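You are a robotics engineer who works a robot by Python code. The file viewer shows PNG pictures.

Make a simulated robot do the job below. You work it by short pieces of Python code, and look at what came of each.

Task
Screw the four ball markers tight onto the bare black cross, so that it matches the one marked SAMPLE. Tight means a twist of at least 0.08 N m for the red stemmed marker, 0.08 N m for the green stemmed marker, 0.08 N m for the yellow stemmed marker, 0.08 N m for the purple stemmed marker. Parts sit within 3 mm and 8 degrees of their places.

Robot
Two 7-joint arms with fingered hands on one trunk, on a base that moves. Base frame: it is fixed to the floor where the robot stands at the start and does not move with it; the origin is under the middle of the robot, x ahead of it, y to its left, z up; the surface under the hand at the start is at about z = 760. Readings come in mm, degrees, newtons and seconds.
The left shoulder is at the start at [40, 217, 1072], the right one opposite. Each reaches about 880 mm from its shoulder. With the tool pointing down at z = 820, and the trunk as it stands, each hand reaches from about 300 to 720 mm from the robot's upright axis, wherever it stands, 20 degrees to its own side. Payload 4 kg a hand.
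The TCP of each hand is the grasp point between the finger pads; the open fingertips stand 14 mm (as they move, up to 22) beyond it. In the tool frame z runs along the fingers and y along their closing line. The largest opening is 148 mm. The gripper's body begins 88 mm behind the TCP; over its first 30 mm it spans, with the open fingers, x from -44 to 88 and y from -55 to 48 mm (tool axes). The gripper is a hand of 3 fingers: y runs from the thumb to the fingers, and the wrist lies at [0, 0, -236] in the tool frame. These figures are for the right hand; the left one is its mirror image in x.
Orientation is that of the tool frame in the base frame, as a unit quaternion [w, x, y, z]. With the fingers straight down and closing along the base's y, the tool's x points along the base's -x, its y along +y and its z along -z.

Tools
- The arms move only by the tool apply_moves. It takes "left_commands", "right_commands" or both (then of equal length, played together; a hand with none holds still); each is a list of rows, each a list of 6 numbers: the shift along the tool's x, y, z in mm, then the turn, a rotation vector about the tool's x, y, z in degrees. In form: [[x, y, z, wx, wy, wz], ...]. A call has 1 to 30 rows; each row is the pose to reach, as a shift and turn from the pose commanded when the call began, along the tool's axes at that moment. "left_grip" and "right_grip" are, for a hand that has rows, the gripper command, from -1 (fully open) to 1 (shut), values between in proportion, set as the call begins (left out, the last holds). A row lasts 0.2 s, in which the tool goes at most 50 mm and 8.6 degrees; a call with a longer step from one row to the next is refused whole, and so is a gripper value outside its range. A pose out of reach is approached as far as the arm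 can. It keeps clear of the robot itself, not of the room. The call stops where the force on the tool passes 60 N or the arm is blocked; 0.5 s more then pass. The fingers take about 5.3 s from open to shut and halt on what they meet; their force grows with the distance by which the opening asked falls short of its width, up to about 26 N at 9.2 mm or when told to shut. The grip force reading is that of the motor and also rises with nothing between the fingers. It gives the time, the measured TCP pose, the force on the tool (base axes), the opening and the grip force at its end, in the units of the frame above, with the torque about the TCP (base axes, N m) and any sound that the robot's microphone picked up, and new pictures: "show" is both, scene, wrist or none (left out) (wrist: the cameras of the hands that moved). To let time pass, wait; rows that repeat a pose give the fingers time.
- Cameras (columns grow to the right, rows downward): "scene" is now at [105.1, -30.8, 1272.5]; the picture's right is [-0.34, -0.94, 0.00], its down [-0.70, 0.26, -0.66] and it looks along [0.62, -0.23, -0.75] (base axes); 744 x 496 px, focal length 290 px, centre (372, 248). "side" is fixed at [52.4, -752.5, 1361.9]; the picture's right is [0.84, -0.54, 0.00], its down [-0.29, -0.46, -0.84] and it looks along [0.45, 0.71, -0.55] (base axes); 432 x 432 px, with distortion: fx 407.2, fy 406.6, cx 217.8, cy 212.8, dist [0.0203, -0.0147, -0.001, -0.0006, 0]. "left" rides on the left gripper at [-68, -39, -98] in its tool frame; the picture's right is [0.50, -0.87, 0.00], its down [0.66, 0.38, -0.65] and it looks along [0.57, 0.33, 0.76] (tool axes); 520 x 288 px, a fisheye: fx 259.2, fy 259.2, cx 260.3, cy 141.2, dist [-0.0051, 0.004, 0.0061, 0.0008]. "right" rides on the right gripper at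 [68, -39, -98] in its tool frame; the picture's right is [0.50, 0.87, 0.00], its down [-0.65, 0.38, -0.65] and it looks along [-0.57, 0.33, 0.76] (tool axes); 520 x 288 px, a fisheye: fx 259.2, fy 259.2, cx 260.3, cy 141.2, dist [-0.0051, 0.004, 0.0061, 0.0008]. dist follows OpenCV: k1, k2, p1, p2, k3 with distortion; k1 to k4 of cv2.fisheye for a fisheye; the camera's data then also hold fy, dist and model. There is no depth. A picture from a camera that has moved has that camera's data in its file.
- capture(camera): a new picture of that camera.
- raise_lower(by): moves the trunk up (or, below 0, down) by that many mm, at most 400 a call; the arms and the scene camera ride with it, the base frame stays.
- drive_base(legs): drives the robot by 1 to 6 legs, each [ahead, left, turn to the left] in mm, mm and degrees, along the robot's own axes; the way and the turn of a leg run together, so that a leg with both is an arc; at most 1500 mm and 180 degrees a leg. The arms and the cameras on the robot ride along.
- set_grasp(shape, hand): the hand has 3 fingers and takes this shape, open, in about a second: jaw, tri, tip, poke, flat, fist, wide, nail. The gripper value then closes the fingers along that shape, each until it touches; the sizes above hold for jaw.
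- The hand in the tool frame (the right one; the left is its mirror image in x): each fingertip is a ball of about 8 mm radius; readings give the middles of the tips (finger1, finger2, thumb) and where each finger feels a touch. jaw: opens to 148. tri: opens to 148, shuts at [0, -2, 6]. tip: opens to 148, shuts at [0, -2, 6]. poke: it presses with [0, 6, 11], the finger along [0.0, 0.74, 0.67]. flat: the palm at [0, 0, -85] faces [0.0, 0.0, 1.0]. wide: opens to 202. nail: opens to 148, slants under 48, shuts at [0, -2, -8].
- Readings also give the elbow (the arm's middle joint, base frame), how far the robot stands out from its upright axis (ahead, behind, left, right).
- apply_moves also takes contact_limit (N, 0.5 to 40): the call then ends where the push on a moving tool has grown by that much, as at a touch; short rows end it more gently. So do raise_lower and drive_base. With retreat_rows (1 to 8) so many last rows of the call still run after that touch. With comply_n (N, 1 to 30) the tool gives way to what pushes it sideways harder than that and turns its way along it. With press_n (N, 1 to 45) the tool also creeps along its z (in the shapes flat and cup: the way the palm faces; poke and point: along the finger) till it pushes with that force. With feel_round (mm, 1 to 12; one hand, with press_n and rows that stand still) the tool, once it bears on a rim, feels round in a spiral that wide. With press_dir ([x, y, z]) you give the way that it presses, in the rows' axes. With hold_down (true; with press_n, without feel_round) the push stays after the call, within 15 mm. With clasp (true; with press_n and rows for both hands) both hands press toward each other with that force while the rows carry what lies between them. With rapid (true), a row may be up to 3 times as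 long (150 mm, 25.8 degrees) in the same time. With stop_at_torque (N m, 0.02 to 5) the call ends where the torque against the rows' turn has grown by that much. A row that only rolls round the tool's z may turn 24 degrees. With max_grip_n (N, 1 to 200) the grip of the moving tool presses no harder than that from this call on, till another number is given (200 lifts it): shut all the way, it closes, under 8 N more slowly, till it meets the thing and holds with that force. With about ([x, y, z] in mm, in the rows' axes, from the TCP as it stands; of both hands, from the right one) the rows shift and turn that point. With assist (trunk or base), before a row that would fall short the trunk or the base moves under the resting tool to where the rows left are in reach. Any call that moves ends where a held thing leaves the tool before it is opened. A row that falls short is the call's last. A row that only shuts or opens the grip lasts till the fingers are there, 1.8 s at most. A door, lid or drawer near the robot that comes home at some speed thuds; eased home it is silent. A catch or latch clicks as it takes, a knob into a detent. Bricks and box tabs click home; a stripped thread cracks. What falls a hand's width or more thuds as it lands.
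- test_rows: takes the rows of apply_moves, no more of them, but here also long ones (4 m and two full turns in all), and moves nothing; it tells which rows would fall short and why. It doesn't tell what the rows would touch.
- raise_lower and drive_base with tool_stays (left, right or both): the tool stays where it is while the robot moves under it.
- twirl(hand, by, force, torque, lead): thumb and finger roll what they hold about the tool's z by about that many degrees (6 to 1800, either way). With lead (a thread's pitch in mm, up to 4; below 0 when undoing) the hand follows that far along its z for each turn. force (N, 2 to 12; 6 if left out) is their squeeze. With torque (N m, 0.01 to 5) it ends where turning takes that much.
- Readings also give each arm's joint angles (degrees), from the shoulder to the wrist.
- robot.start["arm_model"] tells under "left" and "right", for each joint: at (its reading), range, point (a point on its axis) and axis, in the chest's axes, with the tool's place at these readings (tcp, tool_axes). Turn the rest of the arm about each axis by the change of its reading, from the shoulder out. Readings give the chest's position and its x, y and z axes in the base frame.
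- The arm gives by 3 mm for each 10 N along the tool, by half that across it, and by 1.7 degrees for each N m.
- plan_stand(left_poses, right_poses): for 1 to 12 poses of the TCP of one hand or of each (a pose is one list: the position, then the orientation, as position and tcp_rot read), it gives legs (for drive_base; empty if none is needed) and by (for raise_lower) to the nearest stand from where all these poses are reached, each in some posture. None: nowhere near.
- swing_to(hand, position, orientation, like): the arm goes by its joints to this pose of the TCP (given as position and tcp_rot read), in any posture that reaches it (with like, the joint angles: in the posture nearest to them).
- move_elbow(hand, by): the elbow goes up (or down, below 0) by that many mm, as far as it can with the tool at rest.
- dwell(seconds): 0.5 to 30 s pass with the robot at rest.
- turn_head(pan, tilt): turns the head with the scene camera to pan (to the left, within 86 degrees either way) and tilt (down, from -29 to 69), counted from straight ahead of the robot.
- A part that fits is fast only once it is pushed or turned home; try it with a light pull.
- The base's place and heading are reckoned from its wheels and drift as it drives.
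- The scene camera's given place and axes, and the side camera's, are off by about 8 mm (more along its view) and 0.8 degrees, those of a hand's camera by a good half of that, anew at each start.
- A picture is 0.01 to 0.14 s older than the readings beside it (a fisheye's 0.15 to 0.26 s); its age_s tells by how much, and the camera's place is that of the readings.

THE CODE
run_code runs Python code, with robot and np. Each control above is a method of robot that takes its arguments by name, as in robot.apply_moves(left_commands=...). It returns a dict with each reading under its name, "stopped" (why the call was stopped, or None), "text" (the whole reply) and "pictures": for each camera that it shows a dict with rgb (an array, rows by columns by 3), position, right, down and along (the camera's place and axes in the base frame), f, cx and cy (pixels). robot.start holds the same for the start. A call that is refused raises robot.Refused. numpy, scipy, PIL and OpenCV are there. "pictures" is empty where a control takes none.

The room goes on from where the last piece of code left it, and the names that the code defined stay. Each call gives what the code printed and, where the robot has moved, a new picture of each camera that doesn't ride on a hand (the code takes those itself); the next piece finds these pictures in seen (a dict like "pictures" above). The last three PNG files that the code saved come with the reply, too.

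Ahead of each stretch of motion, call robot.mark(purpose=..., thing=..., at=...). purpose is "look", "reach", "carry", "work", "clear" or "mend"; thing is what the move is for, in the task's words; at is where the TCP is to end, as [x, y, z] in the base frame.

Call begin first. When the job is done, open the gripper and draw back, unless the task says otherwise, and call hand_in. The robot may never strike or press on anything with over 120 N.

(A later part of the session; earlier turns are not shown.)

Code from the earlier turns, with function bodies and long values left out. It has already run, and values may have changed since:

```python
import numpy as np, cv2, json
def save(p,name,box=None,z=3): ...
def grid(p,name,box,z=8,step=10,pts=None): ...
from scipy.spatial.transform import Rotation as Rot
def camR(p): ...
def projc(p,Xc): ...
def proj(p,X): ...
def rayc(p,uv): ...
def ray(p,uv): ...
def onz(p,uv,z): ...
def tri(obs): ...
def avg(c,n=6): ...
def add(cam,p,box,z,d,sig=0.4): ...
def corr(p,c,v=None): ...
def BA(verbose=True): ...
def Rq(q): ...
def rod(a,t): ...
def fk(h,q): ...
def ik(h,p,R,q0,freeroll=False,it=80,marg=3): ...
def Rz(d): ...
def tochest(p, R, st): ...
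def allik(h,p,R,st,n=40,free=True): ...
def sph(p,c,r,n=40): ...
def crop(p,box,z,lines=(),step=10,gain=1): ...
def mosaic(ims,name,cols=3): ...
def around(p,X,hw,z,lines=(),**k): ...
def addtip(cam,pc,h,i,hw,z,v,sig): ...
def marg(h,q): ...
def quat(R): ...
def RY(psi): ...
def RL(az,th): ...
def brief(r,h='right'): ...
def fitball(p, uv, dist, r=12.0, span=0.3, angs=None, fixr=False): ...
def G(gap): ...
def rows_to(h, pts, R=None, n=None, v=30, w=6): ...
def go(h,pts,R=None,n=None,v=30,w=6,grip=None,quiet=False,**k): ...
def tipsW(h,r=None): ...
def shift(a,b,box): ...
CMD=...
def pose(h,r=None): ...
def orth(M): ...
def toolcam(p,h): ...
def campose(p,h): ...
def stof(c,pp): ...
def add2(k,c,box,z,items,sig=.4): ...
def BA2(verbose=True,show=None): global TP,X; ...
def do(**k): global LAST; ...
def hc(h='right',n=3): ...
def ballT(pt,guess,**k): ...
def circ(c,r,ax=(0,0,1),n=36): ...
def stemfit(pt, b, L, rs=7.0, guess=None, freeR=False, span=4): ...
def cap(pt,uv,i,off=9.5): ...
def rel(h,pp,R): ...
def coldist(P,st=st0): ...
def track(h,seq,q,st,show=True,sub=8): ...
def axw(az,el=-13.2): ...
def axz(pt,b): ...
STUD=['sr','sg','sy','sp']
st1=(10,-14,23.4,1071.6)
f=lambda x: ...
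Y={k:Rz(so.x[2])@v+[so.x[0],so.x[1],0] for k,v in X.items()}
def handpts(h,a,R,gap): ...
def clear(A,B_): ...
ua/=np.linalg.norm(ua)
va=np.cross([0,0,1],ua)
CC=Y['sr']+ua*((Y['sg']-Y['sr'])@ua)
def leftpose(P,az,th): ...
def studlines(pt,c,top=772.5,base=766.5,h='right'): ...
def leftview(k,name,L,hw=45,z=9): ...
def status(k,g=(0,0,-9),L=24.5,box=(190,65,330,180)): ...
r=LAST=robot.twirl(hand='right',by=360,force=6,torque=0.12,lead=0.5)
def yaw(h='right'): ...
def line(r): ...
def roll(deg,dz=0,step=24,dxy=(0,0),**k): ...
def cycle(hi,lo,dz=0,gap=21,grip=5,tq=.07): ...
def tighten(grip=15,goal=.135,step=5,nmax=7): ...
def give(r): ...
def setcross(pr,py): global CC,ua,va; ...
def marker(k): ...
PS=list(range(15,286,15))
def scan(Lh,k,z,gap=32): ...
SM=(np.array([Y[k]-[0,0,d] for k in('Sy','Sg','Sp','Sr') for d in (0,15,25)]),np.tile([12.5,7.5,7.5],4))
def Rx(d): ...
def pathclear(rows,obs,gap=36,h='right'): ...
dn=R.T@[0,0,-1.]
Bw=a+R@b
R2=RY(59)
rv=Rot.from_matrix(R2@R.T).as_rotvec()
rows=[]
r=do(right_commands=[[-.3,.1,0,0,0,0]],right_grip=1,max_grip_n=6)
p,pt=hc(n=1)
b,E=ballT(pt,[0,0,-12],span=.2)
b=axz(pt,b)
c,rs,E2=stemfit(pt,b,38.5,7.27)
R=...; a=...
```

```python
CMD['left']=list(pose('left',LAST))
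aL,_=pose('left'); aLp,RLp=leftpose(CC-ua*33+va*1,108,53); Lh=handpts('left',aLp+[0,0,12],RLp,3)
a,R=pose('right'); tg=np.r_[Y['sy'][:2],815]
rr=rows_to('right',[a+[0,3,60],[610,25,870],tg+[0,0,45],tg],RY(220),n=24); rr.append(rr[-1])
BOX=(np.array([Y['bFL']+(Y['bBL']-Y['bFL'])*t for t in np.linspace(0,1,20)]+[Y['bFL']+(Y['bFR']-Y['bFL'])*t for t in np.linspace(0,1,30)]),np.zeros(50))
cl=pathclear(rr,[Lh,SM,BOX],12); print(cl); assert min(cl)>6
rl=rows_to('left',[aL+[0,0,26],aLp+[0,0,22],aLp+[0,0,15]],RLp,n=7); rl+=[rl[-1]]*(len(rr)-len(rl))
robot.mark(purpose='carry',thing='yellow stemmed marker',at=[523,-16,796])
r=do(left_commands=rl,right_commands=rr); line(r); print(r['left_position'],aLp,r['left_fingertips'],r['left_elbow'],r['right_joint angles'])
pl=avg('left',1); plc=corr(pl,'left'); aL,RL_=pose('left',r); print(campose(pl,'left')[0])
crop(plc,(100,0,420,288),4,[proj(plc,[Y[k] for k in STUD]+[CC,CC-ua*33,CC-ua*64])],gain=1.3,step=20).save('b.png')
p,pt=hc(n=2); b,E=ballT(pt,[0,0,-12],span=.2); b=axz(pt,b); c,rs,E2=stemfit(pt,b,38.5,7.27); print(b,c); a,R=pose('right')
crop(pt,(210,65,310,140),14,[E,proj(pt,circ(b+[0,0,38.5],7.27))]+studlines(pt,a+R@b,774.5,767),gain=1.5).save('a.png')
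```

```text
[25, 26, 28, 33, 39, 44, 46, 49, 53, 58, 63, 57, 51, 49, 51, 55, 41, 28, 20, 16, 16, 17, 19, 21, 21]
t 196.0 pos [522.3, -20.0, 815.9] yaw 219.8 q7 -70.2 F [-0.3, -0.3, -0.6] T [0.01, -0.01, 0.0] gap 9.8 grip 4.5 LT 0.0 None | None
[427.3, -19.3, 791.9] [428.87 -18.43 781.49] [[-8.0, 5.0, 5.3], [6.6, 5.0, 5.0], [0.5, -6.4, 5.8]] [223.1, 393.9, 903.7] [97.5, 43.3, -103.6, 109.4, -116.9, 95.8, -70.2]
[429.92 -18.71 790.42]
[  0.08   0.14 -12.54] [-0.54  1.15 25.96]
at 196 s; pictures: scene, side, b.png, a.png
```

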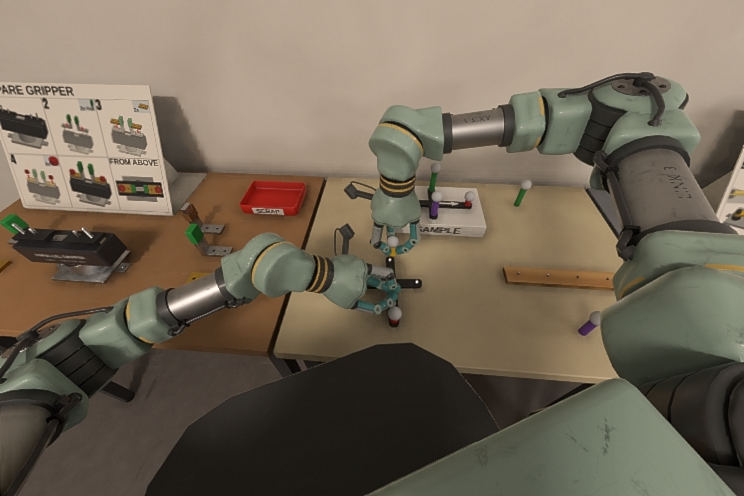

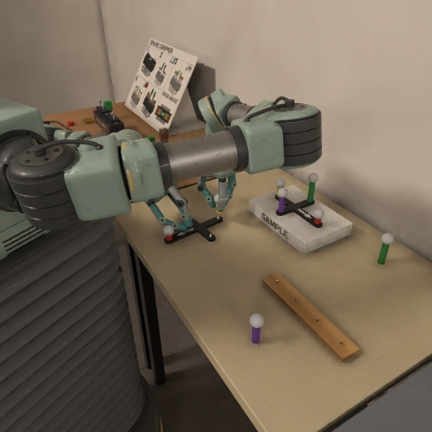

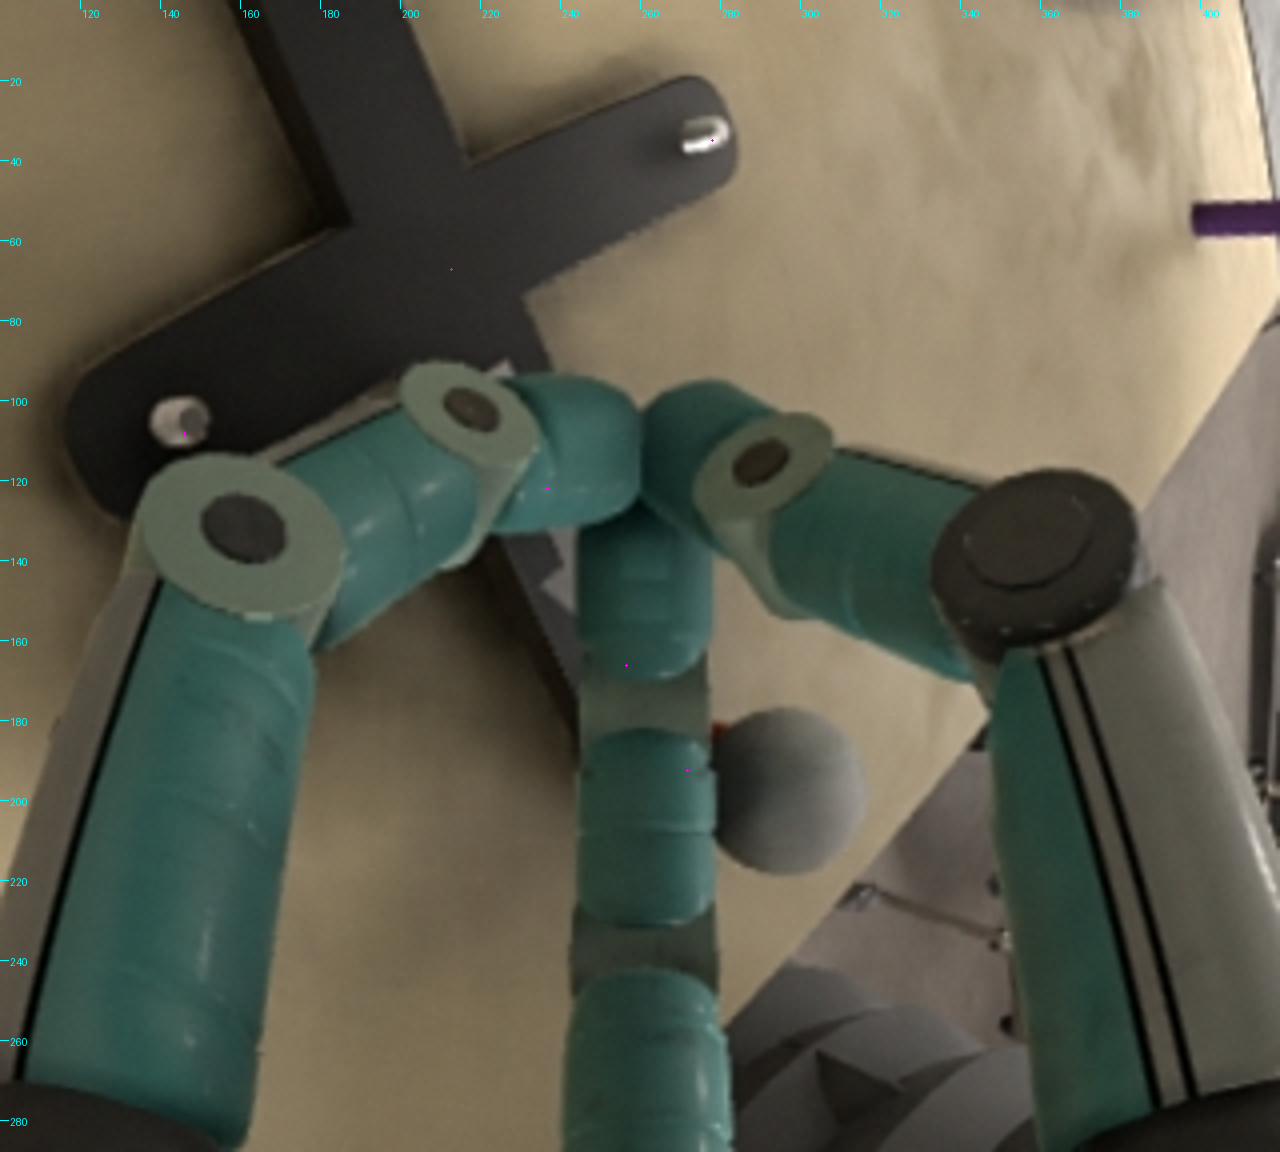

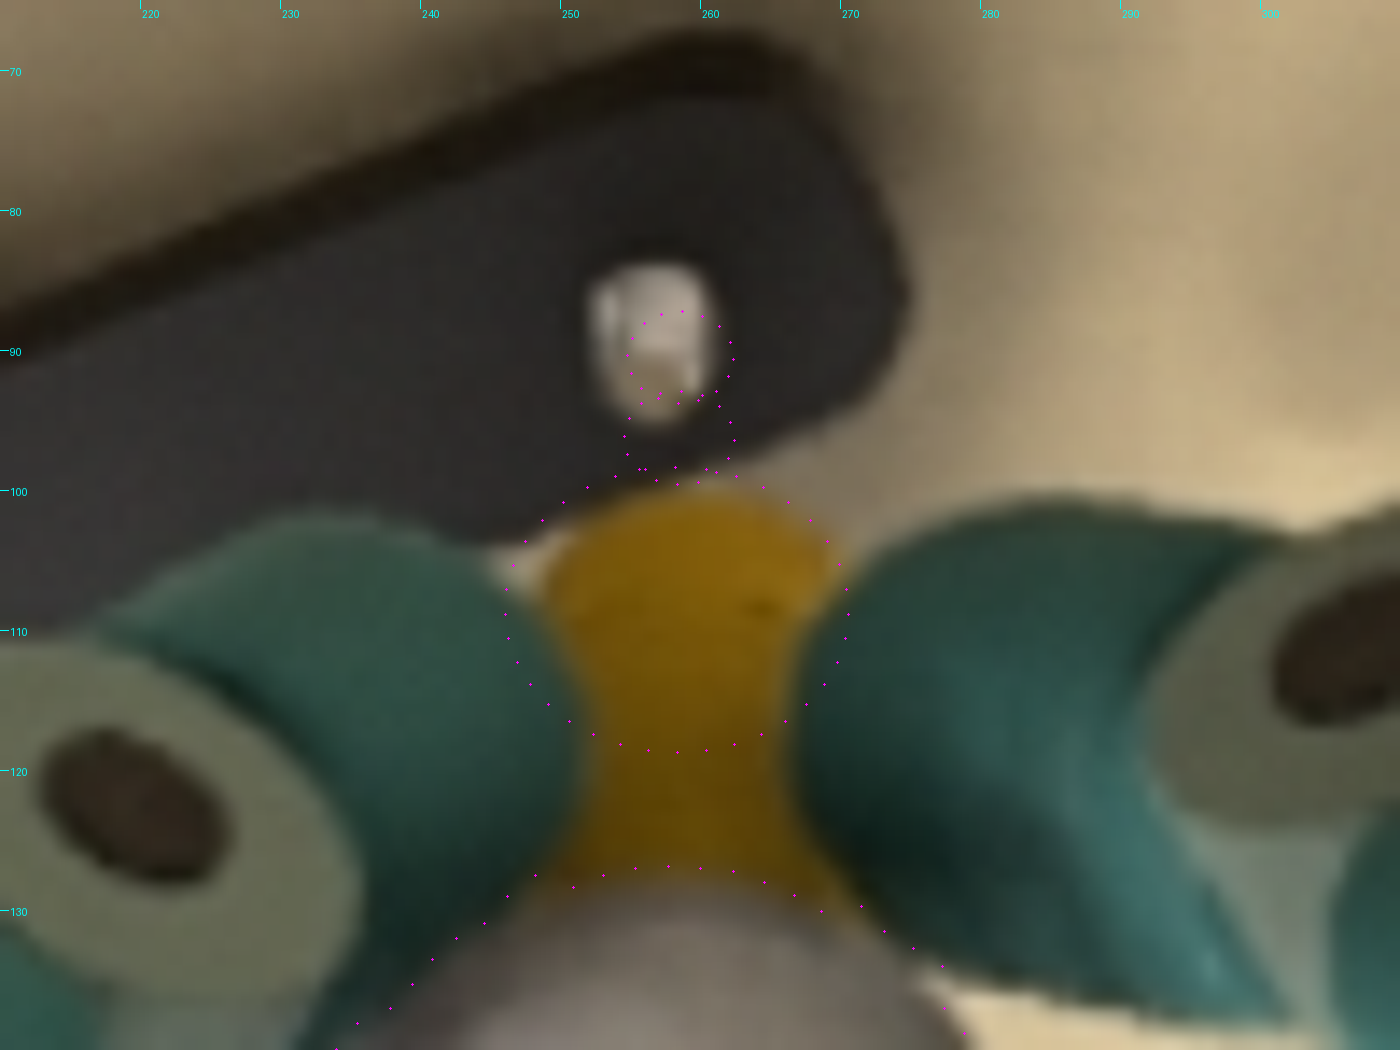

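```python
CMD['left']=[np.array([428.6,-19,791.2]),RLp]
robot.mark(purpose='work',thing='bare black cross',at=[float(v) for v in aLp.round(0)])
aL,RL_=pose('left'); dnL=[float(v) for v in RL_.T@[0,0,-1]]
r=go('left',[aL+[0.5,0.5,-8]],n=2,quiet=True)
r=do(left_commands=[[0]*6]*6,press_n=10,press_dir=dnL,hold_down=True); brief(r,'left')
def findstud(pt,guess,hw=9):
    u=np.round(guess).astype(int); sub=np.asarray(pt['rgb'],float)[u[1]-hw:u[1]+hw,u[0]-hw:u[0]+hw]
    g=cv2.resize(sub[:,:,2],None,fx=8,fy=8,interpolation=cv2.INTER_CUBIC); lo=np.percentile(g,25); m=(g>lo+28).astype(np.uint8)
    n,lab,stt,cen=cv2.connectedComponentsWithStats(m); i=1+np.argmin([np.linalg.norm(c-hw*8)+(1000 if s_[4]<600 else 0) for c,s_ in zip(cen[1:],stt[1:])])
    x,y,w,h=stt[i,:4]/8; return u-hw+np.array([x+w/2,y+h/2]),(w,h)
def aim(L,g,guess,zt,name='a.png'):
    p,pt=hc(n=2); b,E=ballT(pt,g,span=.2); b=axz(pt,b); c,rs,E2=stemfit(pt,b,L,7.27); a,R=pose('right')
    u,wh=findstud(pt,np.array(guess)); sT=onz(pt,u,zt-770.75); d=sT-c
    print('ball',b,'foot',c,'stud px',u,wh,'stud',sT,'offset',d,'tcp',campose(p,'right')[0])
    crop(pt,(215,55,305,135),12,[E2,u,proj(pt,circ(c,7.27))]+[proj(pt,circ(np.r_[c[:2],zt-z],2.5,n=16)) for z in(774.5,767)],gain=1.5).save(name)
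    return d
d=aim(38.5,[0,0,-12],(256.6,89.4),815.4)
```

```text
t 198.8 stopped None
  left position [429.0, -17.9, 780.1]
  left tcp_rot [0.07, -0.144, 0.883, -0.442]
  left wrist_force [-1.4, 0.4, 9.8]
  left ft_torque [-0.05, 0.04, -0.04]
  left finger_gap 1.7
  left grip_force 3.2
  left fingertips [[-7.1, 2.4, 3.2], [6.2, 1.4, 3.6], [-0.8, -8.3, 6.2]]
  left joint angles [60.2, 16.5, -80.3, 107.1, -121.5, 53.6, -26.6]
   {'left_mean force': [-0.9, 1.25, 7.87], 'left_still pressing with': 10, 'left_touch': [[-7.4, 4.4, 8.2], [7.3, 4.7, 8.1], None], 'right_mean force': [0.1, 0.02, -0.16], 'right_touch': [[6.9, 4.1, 5.8], [-6.5, 3.5, 5.6], [0.5, -6.7, 6.3]], "left joints allow a turn about the tool's z of": [240.0, -220.0], 'robot x, y, heading': [6.6, -16.7, 23.4], 'chest position': [11.0, -12.8, 1068.8]}
ball [  0.07   0.13 -12.51] foot [-0.58  1.28 25.99] stud px [257.31  90.75] (np.float64(8.375), np.float64(10.5)) stud [ 1.19 -1.43 44.65] offset [ 1.77 -2.71 18.66] tcp [521.78 -19.35 815.98]
at 199 s; pictures: scene, side, a.png
```

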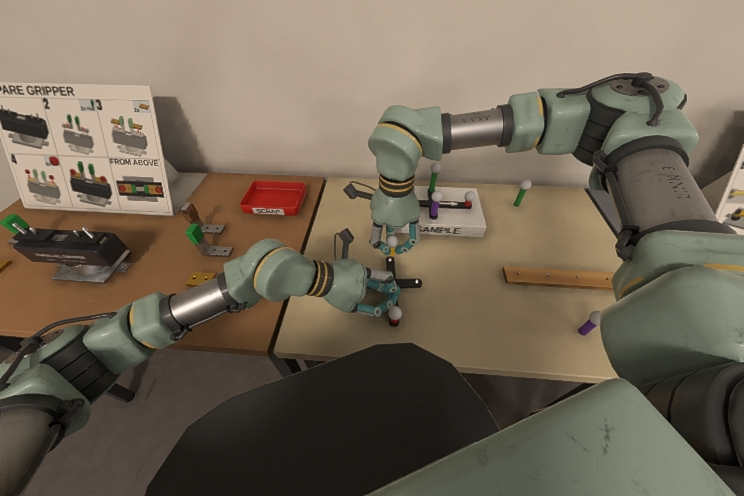

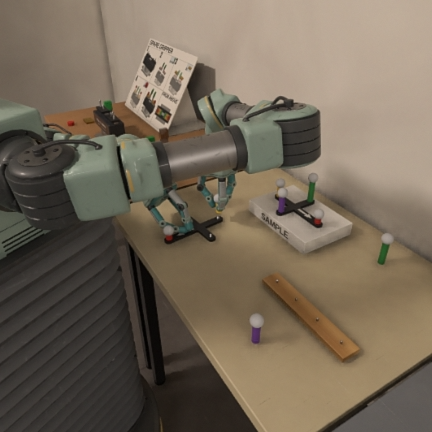

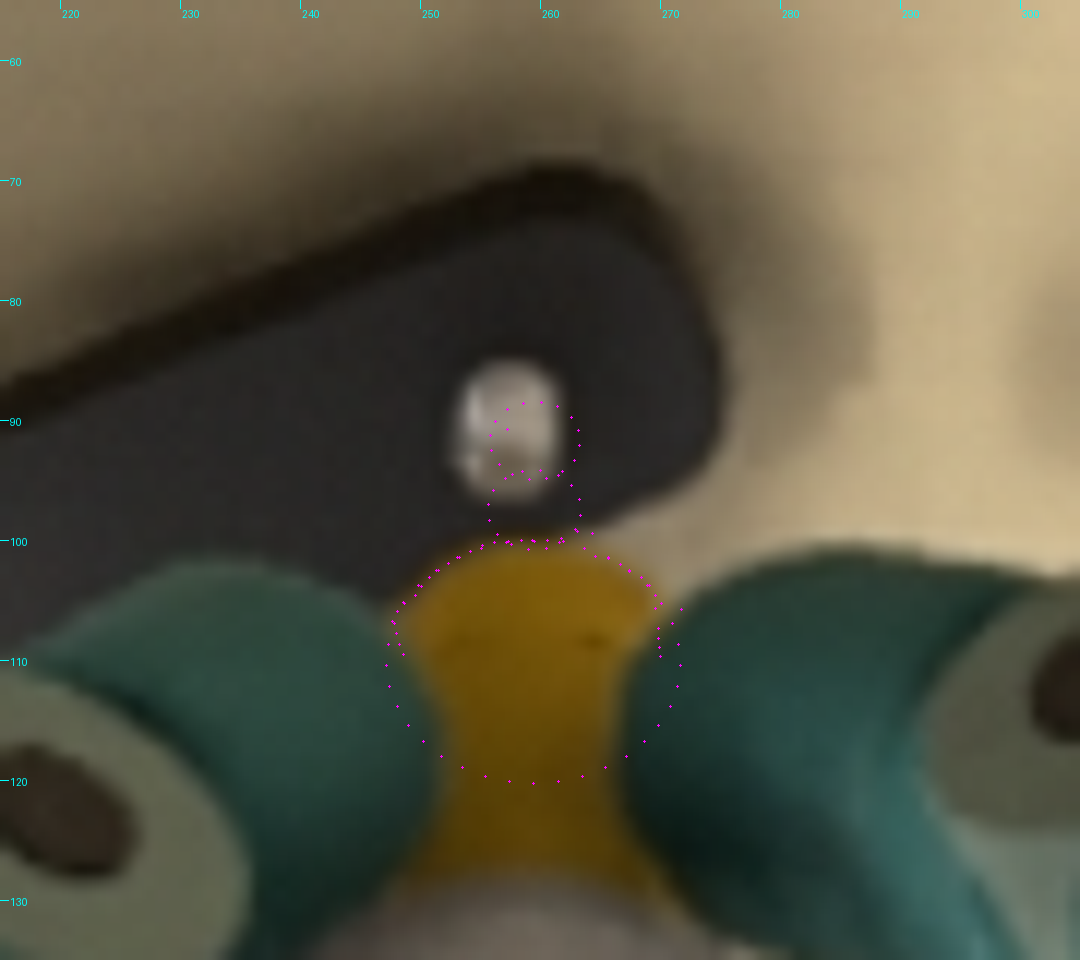

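```python
robot.mark(purpose='carry',thing='yellow stemmed marker',at=[523,-16,796])
r=do(right_commands=[[d[0],d[1],2,0,0,0],[d[0],d[1],4,0,0,0]]); line(r)
p,pt=hc(n=2); b,E=ballT(pt,[0,0,-12],span=.2); b=axz(pt,b); c,rs,E2=stemfit(pt,b,38.5,7.27); print(b,c,campose(p,'right')[0]); zt=811.5
crop(pt,(215,55,305,135),12,[proj(pt,circ(c,7.27))]+[proj(pt,circ(np.r_[c[:2],zt-z],2.5,n=16)) for z in(774.5,767)],gain=1.5).save('a.png')
```

```text
t 199.6 pos [521.8, -15.6, 810.8] yaw 219.8 q7 -69.7 F [-1.2, -0.8, -0.4] T [0.0, 0.02, 0.03] gap 9.1 grip 4.3 LT -0.01 None | None
[  0.2    0.36 -12.35] [-0.63  1.4  26.15] [522.21 -15.27 811.23]
at 200 s; pictures: scene, side, a.png
```

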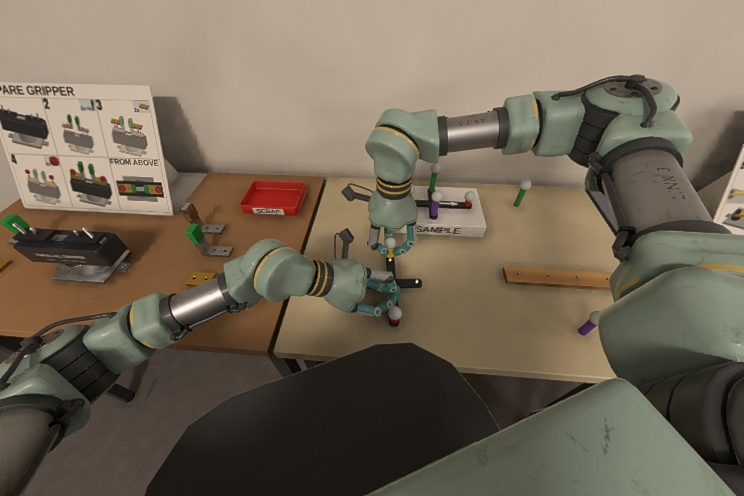

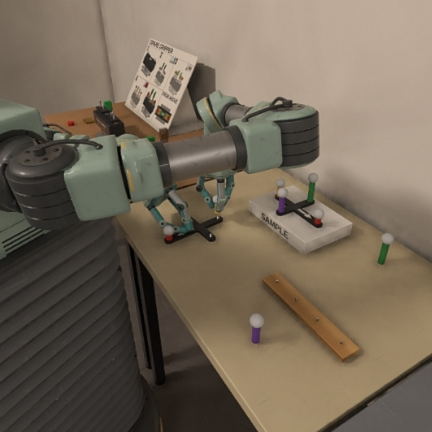

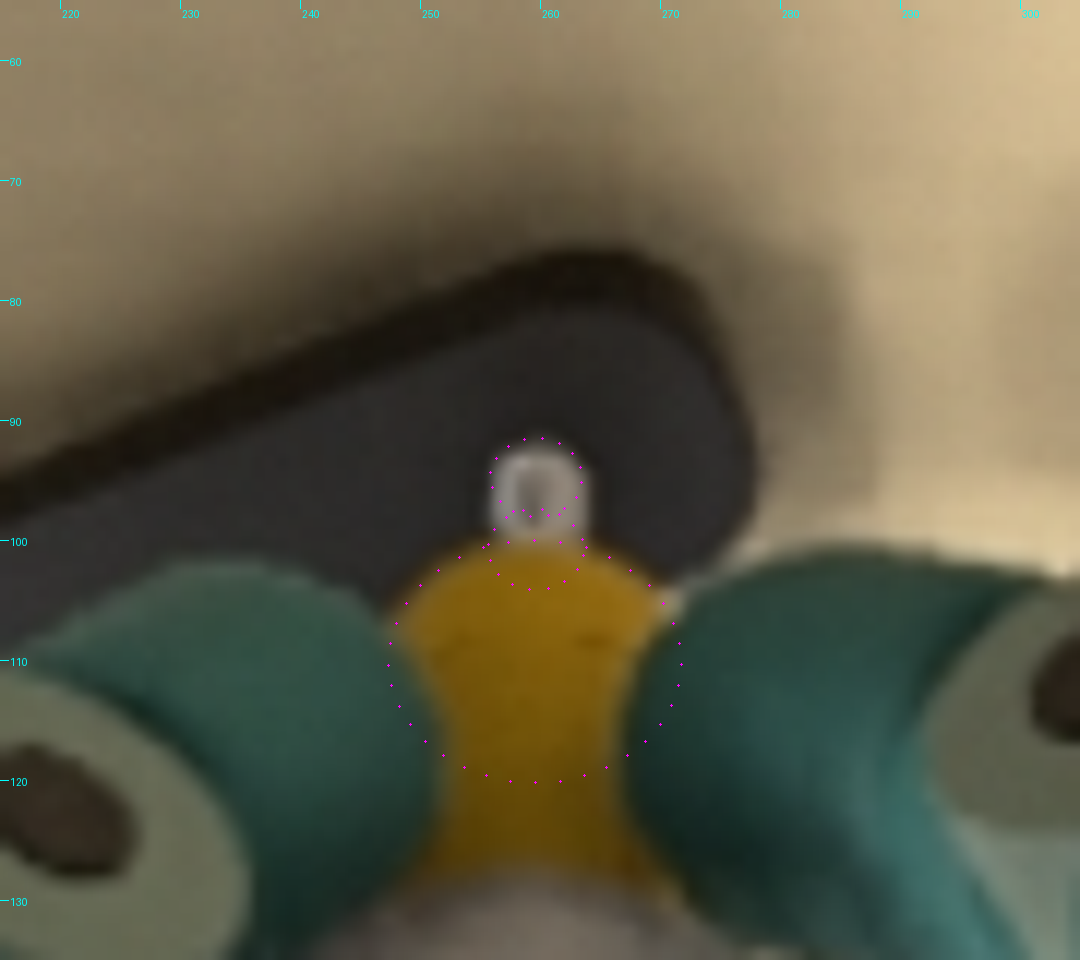

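```python
def stat(L,g,k):
    p,pt=hc(n=1); b,E=ballT(pt,g,span=.2); a=campose(p,'right')[0]; bb=axz(pt,b); c,rs,E2=stemfit(pt,bb,L,7.27); print('ball',b,bb,'foot',c,'tcp',a,'foot z',round(a[2]-bb[2]-L,2))
    S=corr(avg('scene',1),'scene')
    return [crop(pt,(190,60,330,190),5,[E,proj(pt,circ(bb+[0,0,L],7.27))],gain=1.6),around(S,Y['s'+k]+[0,0,20],25,13,gain=1.4)]
r=do(right_commands=[[-.1,.3,float(z),0,0,0] for z in [3,6,8,9.5,10.7,11.9,13,14]],contact_limit=2.5); line(r)
r=do(right_commands=[[0]*6]*4,press_n=3); line(r)
mosaic(stat(38.5,[0,0,-13],'y'),'a.png')
```

```text
t 201.7 pos [522.8, -14.4, 797.4] yaw 219.8 q7 -68.9 F [-1.1, -1.9, -0.7] T [-0.01, 0.0, 0.02] gap 9.4 grip 4.5 LT 0.02 None | None
t 202.7 pos [522.4, -14.5, 795.8] yaw 219.8 q7 -68.8 F [-0.26, -2.36, 2.49] T [0.0, -0.04, 0.03] gap 9.8 grip 6.4 LT 0.04 None | None
ball [ -0.49   1.26 -13.12] [  0.42   0.74 -14.2 ] foot [-0.31  1.24 24.3 ] tcp [523.14 -13.43 797.25] foot z 772.95
at 203 s; pictures: scene, side, a.png
```

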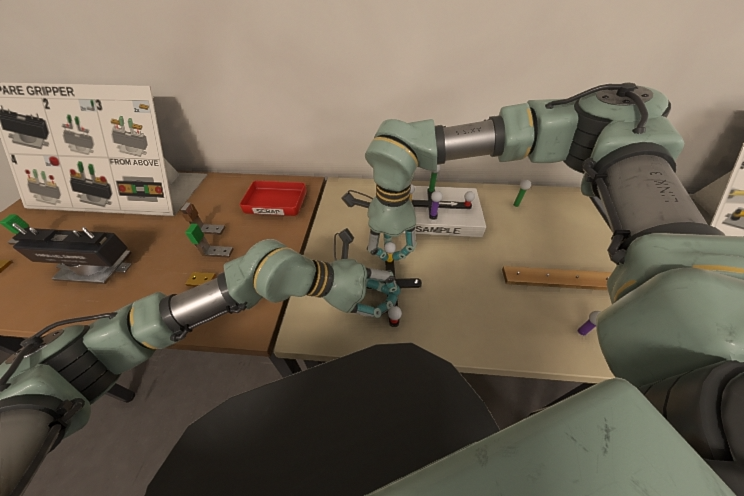

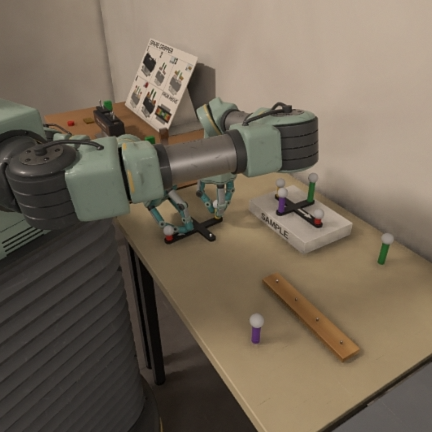

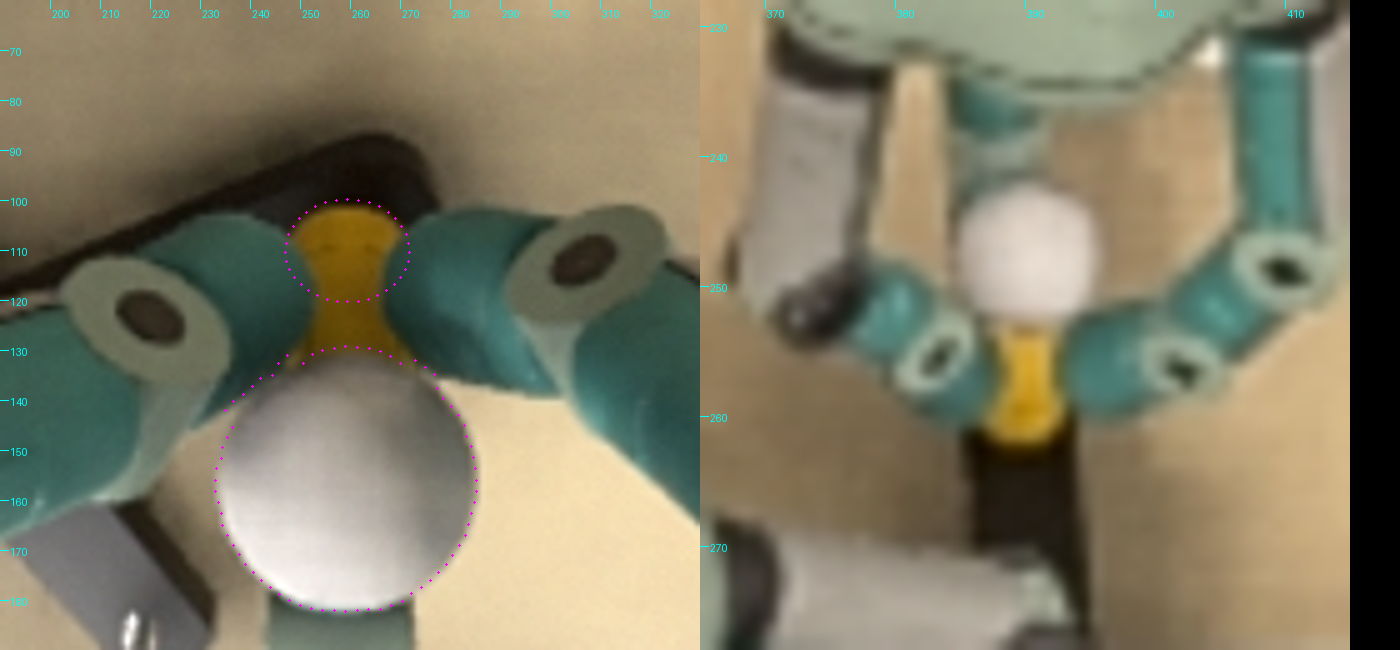

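```python
robot.mark(purpose='work',thing='yellow stemmed marker',at=[522,-16,794])
a,R=pose('right'); dd=R.T@[0,-1.2,0]
r=do(right_commands=[[dd[0],dd[1],0,0,0,float(w)] for w in [5,15,30,50,72,94,116,138,160,182,200]],press_n=2.5,stop_at_torque=.08); line(r); give(r); print(r['right_joint angles'],r['right_elbow'])
mosaic(stat(38.5,[0,0,-14],'y'),'a.png')
```

```text
t 205.7 pos [524.0, -15.5, 796.3] yaw 19.6 q7 115.5 F [0.7, -2.4, 1.2] T [-0.01, 0.03, 0.01] gap 9.5 grip 6.0 LT 0.0 None | None
    side give [ 0.5 -0.6  0.4] touch [[7.0, 4.1, 6.2], [-6.2, 5.0, 4.4], [-0.6, -8.0, 5.6]] left F [0.5, 0.2, 9.1]
[73.9, 41.9, -73.8, 108.4, -142.4, 122.3, 115.5] [476.0, -289.1, 997.5]
ball [ -0.59   1.09 -12.14] [  0.32   0.58 -13.23] foot [ 0.12  0.54 25.27] tcp [522.48 -15.72 796.33] foot z 771.06
at 206 s; pictures: scene, side, a.png
```

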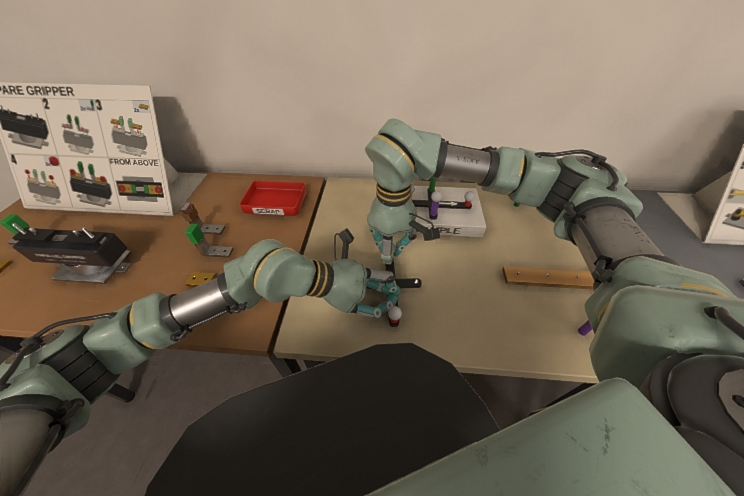

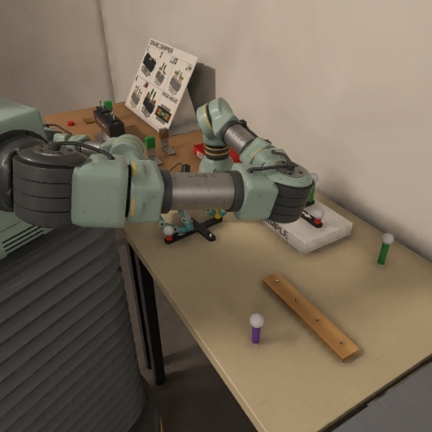

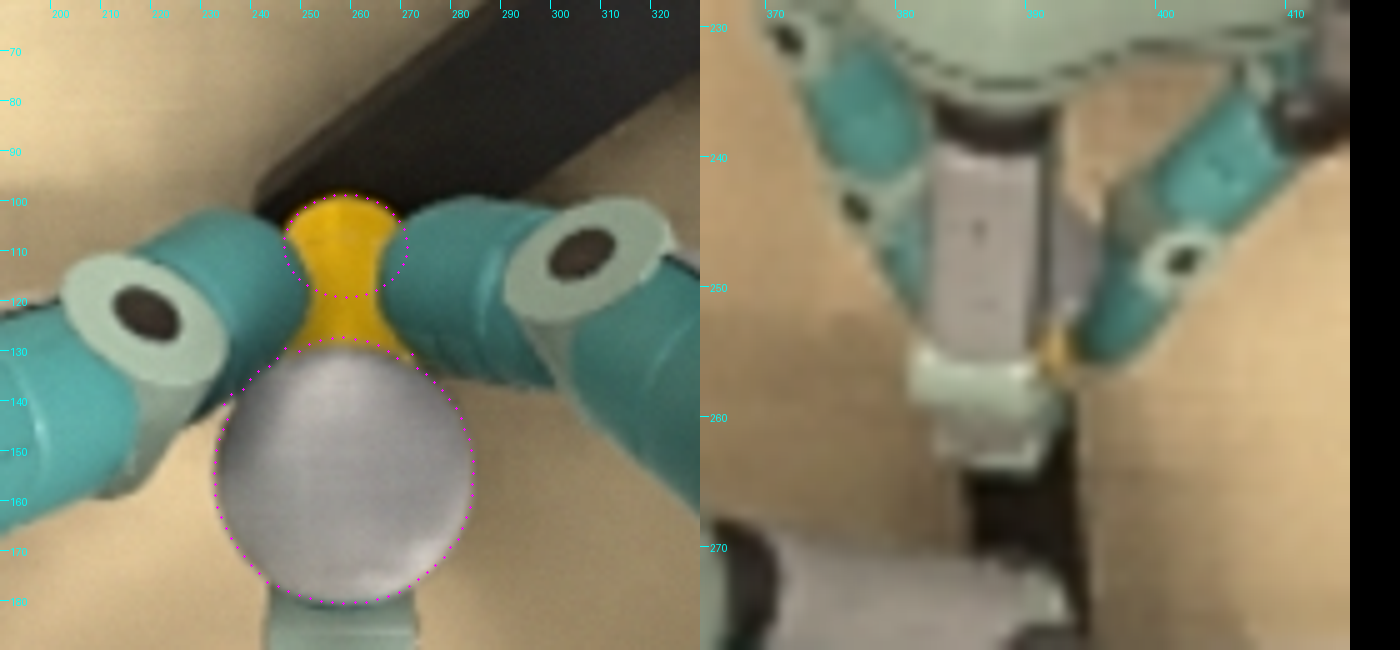

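```python
def stroke(deg,dz=.4,tq=.07,step=22):
    n=int(np.ceil(deg/step)); return do(right_commands=[[0,0,dz*i/n,0,0,deg*i/n] for i in range(1,n+1)],stop_at_torque=tq)
def rewind(hi,gap,shift=(0,0,0)):
    a,R=pose('right'); dd=[float(v) for v in R.T@np.array(shift,float)]
    r=do(right_commands=[[0]*6],right_grip=G(gap))
    deg=((hi-yaw())%360); rows=[]; w=0
    m=int(np.ceil(np.linalg.norm(dd)/6)) if np.linalg.norm(dd)>0 else 0
    for i in range(1,m+1): w+=8; rows.append([v*i/m for v in dd]+[0,0,-w])
    n=int(np.ceil((deg-w)/23.9)); rows+=[dd+[0,0,-(w+(deg-w)*i/n)] for i in range(1,n+1)]
    r=do(right_commands=rows)
    if r['stopped']: line(r); raise RuntimeError(r['stopped'])
    return r
def shut(n,d=(0,0,0)): return do(right_commands=[[*map(float,d),0,0,0]],right_grip=1,max_grip_n=n)
TOT=200
rewind(220,21,(-.7,-1,0)); shut(5); r=stroke(200); line(r); TOT+=200
assert not r['stopped']
r=rewind(220,34,(0,0,20.5)); line(r)
p,pt=hc(n=1); b,E=ballT(pt,[0,0,8.5],span=.25); c,rs,E2=stemfit(pt,b,38.5,7.27); print(b,axz(pt,b),c)
crop(pt,(170,50,350,190),6,[E,E2],gain=1.4).save('a.png')
```

```text
t 213.4 pos [523.5, -16.2, 795.4] yaw 19.9 q7 116.2 F [3.8, 0.0, 1.0] T [-0.03, -0.04, 0.02] gap 10.7 grip 4.5 LT -0.02 None | None
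t 217.5 pos [522.3, -16.0, 815.5] yaw 220.5 q7 -70.2 F [-1.4, -0.3, 0.1] T [0.02, 0.0, 0.01] gap 33.4 grip 0.0 LT -0.04 None | None
[-0.92  2.09  7.04] [0.68 1.18 4.73] [-0.63  2.09 45.54]
at 218 s; pictures: scene, side, a.png
```

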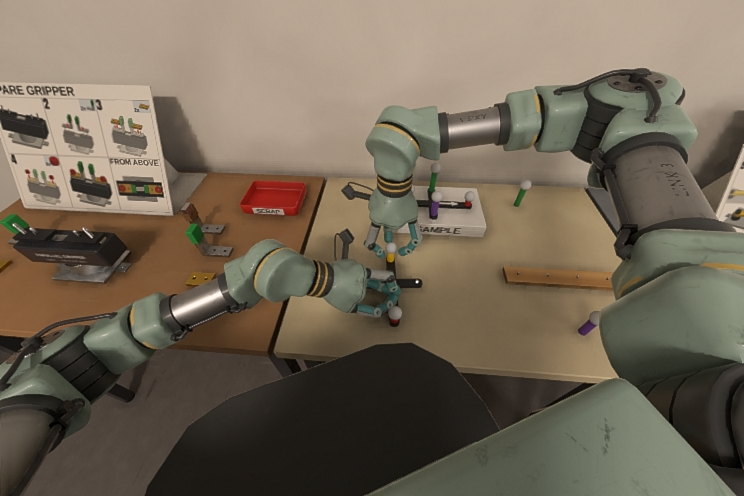

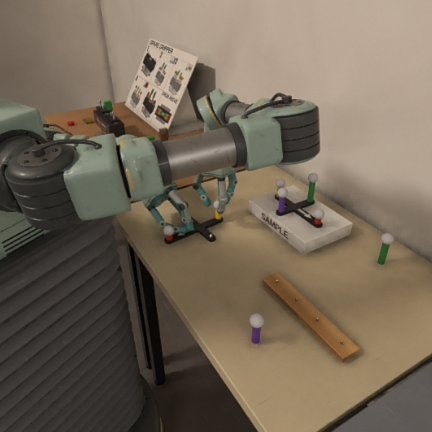

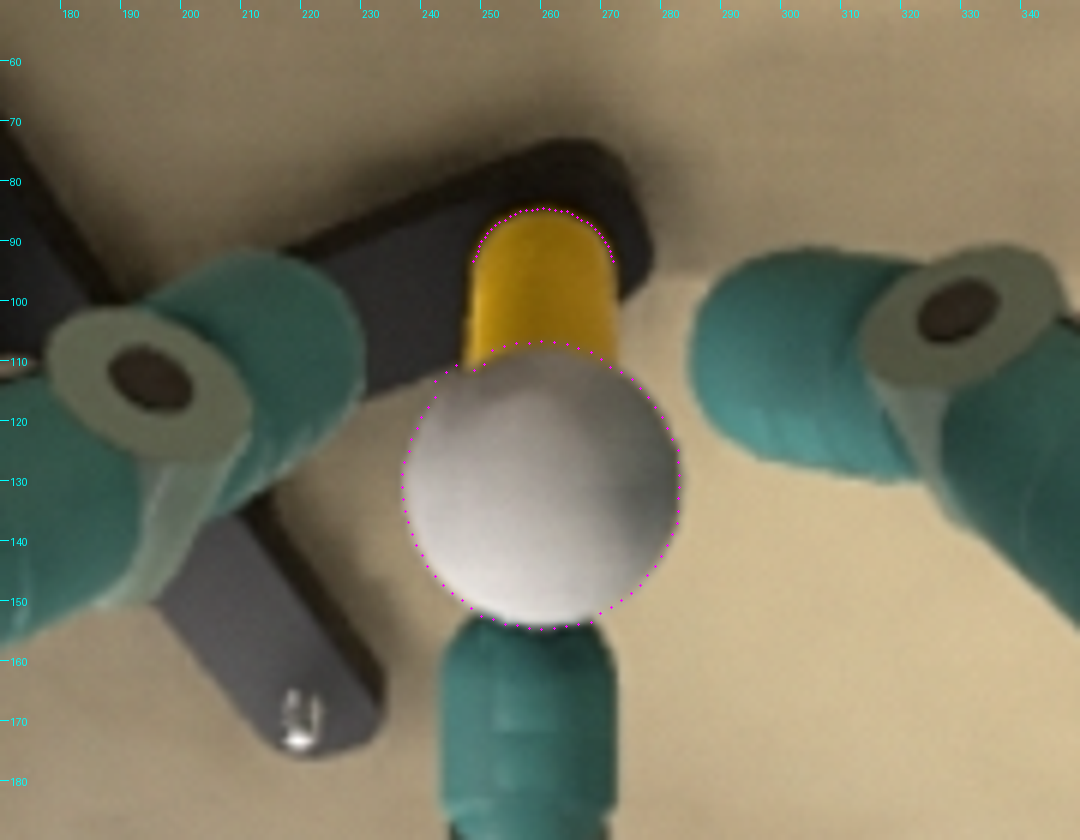

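```python
def rundown(L,hi,lo,nmax,grip=3.5):
    global TOT
    ims=[]
    for i in range(nmax):
        if abs((yaw()-hi+180)%360-180)>5: rewind(hi,33)
        p,pt=hc(n=1); b,E=ballT(pt,[0,0,8],span=.25); print('  ball',b)
        ims.append(crop(pt,(225,50,295,125),6,gain=1.8))
        assert np.linalg.norm(b-[0,0,8])<4.5
        shut(grip,(b-[0,0,8])*[.6,.6,.5])
        y0=yaw(); r=stroke(hi-lo); TOT+=(y0-yaw())%360; line(r); print('  total',round(TOT))
        if r['stopped'] or r['right_ft_torque'][2]>.07: break
    return ims
ims=rundown(38.5,220,20,6); mosaic(ims,'a.png'); give(LAST)
```

```text
ball [-1.19  1.86  7.2 ]
t 223.4 pos [523.7, -17.9, 816.1] yaw 19.9 q7 115.3 F [2.3, -1.5, 0.9] T [-0.05, -0.04, -0.01] gap 19.9 grip 3.4 LT -0.01 None | None
  total 600
  ball [0.23 1.46 7.66]
t 231.4 pos [524.4, -20.1, 816.1] yaw 20.0 q7 115.8 F [0.7, -1.5, -0.7] T [-0.01, 0.02, 0.0] gap 20.2 grip 3.5 LT 0.02 None | None
  total 800
  ball [-1.26  1.17  7.03]
t 238.9 pos [524.5, -20.1, 815.2] yaw 20.1 q7 115.1 F [0.8, -1.0, 1.3] T [0.0, -0.02, 0.02] gap 21.6 grip 3.1 LT 0.01 None | None
  total 1000
  ball [0.02 0.8  7.39]
t 247.1 pos [524.6, -20.0, 813.9] yaw 20.4 q7 115.6 F [1.2, -0.9, -1.2] T [-0.02, 0.0, 0.02] gap 20.9 grip 2.9 LT 0.03 None | None
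  total 1200
  ball [-1.28  0.5   8.45]
t 255.1 pos [523.4, -20.9, 814.3] yaw 20.3 q7 116.6 F [1.7, 0.4, 0.6] T [-0.02, -0.03, 0.01] gap 19.9 grip 3.6 LT -0.02 None | None
  total 1400
  ball [-0.65  0.84  8.41]
t 262.1 pos [523.9, -22.9, 813.6] yaw 115.6 q7 29.4 F [1.6, 0.1, 0.5] T [-0.01, 0.03, 0.02] gap 19.8 grip 2.8 LT -0.05 None | stopped in row 6 (right hand): the torque grew by the amount asked; the commanded pose is now the measured one
  total 1504
    side give [ 1.3  0.2 -0.4] touch [[10.2, 6.7, 7.0], [-11.4, 4.9, 7.1], [-0.3, -13.5, 7.0]] left F [0.3, -0.3, 9.9]
at 262 s; pictures: scene, side, a.png
```

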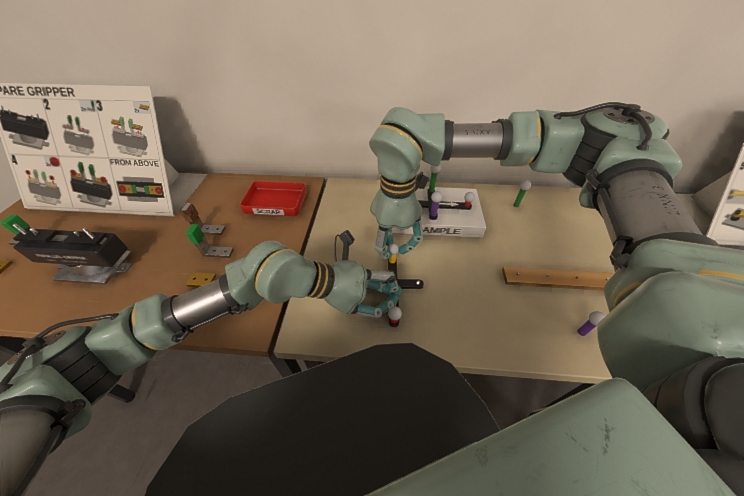

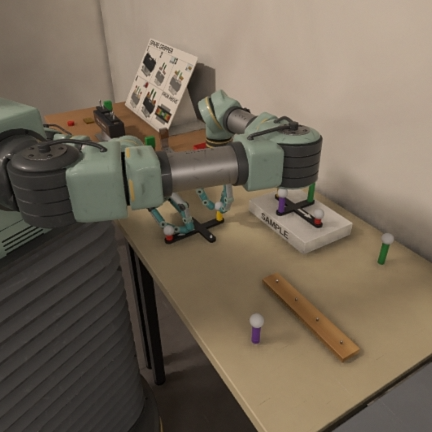

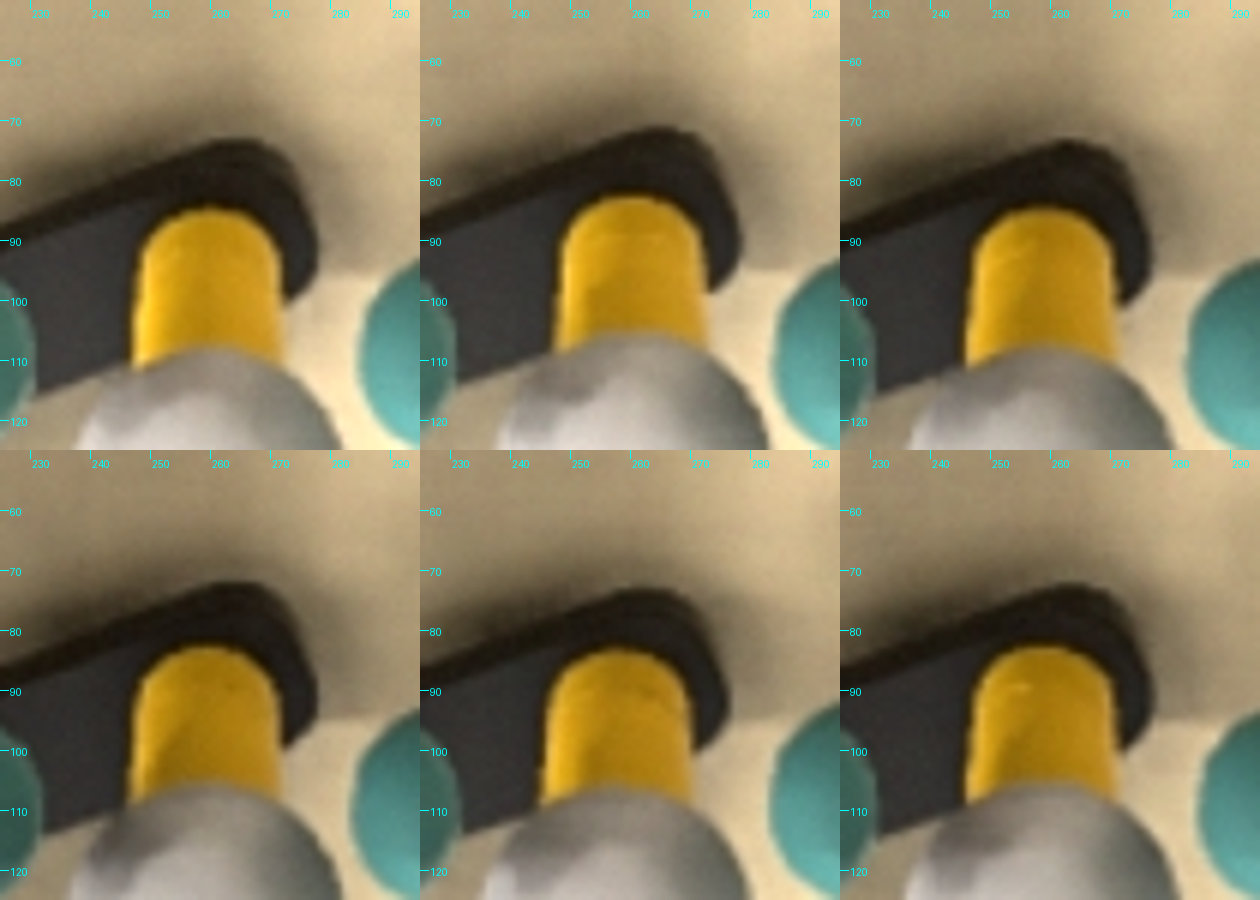

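```python
def final(maxdeg=54):
    r=shut(9); line(r); T0=r['right_ft_torque'][2]
    r=do(right_commands=[[0,0,0,0,0,float(w)] for w in np.arange(3,maxdeg+1,3)],press_n=4,stop_at_torque=.13); line(r); give(r)
    return r
r=final()
mosaic(stat(38.5,[0,0,8],'y'),'a.png')
```

```text
t 264.8 pos [523.7, -22.9, 813.6] yaw 115.6 q7 29.4 F [0.27, 0.0, 0.92] T [0.0, 0.0, 0.0] gap 19.2 grip 6.6 LT 0.03 None | None
t 267.1 pos [523.0, -21.7, 812.7] yaw 101.2 q7 43.3 F [0.1, -0.1, 1.6] T [0.0, -0.04, 0.12] gap 20.0 grip 8.6 LT 0.01 None | stopped in row 6 (right hand): the torque grew by the amount asked; the commanded pose is now the measured one
    side give [-0.9 -0.1 -0.4] touch [[12.3, 4.8, 6.2], [-10.0, 6.3, 5.4], [0.3, -12.6, 6.6]] left F [-1.2, -0.1, 10.0]
ball [ 0.44 -0.1   7.13] [0.06 0.11 7.69] foot [ 0.51  0.08 46.19] tcp [522.56 -21.18 814.  ] foot z 767.81
at 268 s; pictures: scene, side, a.png
```

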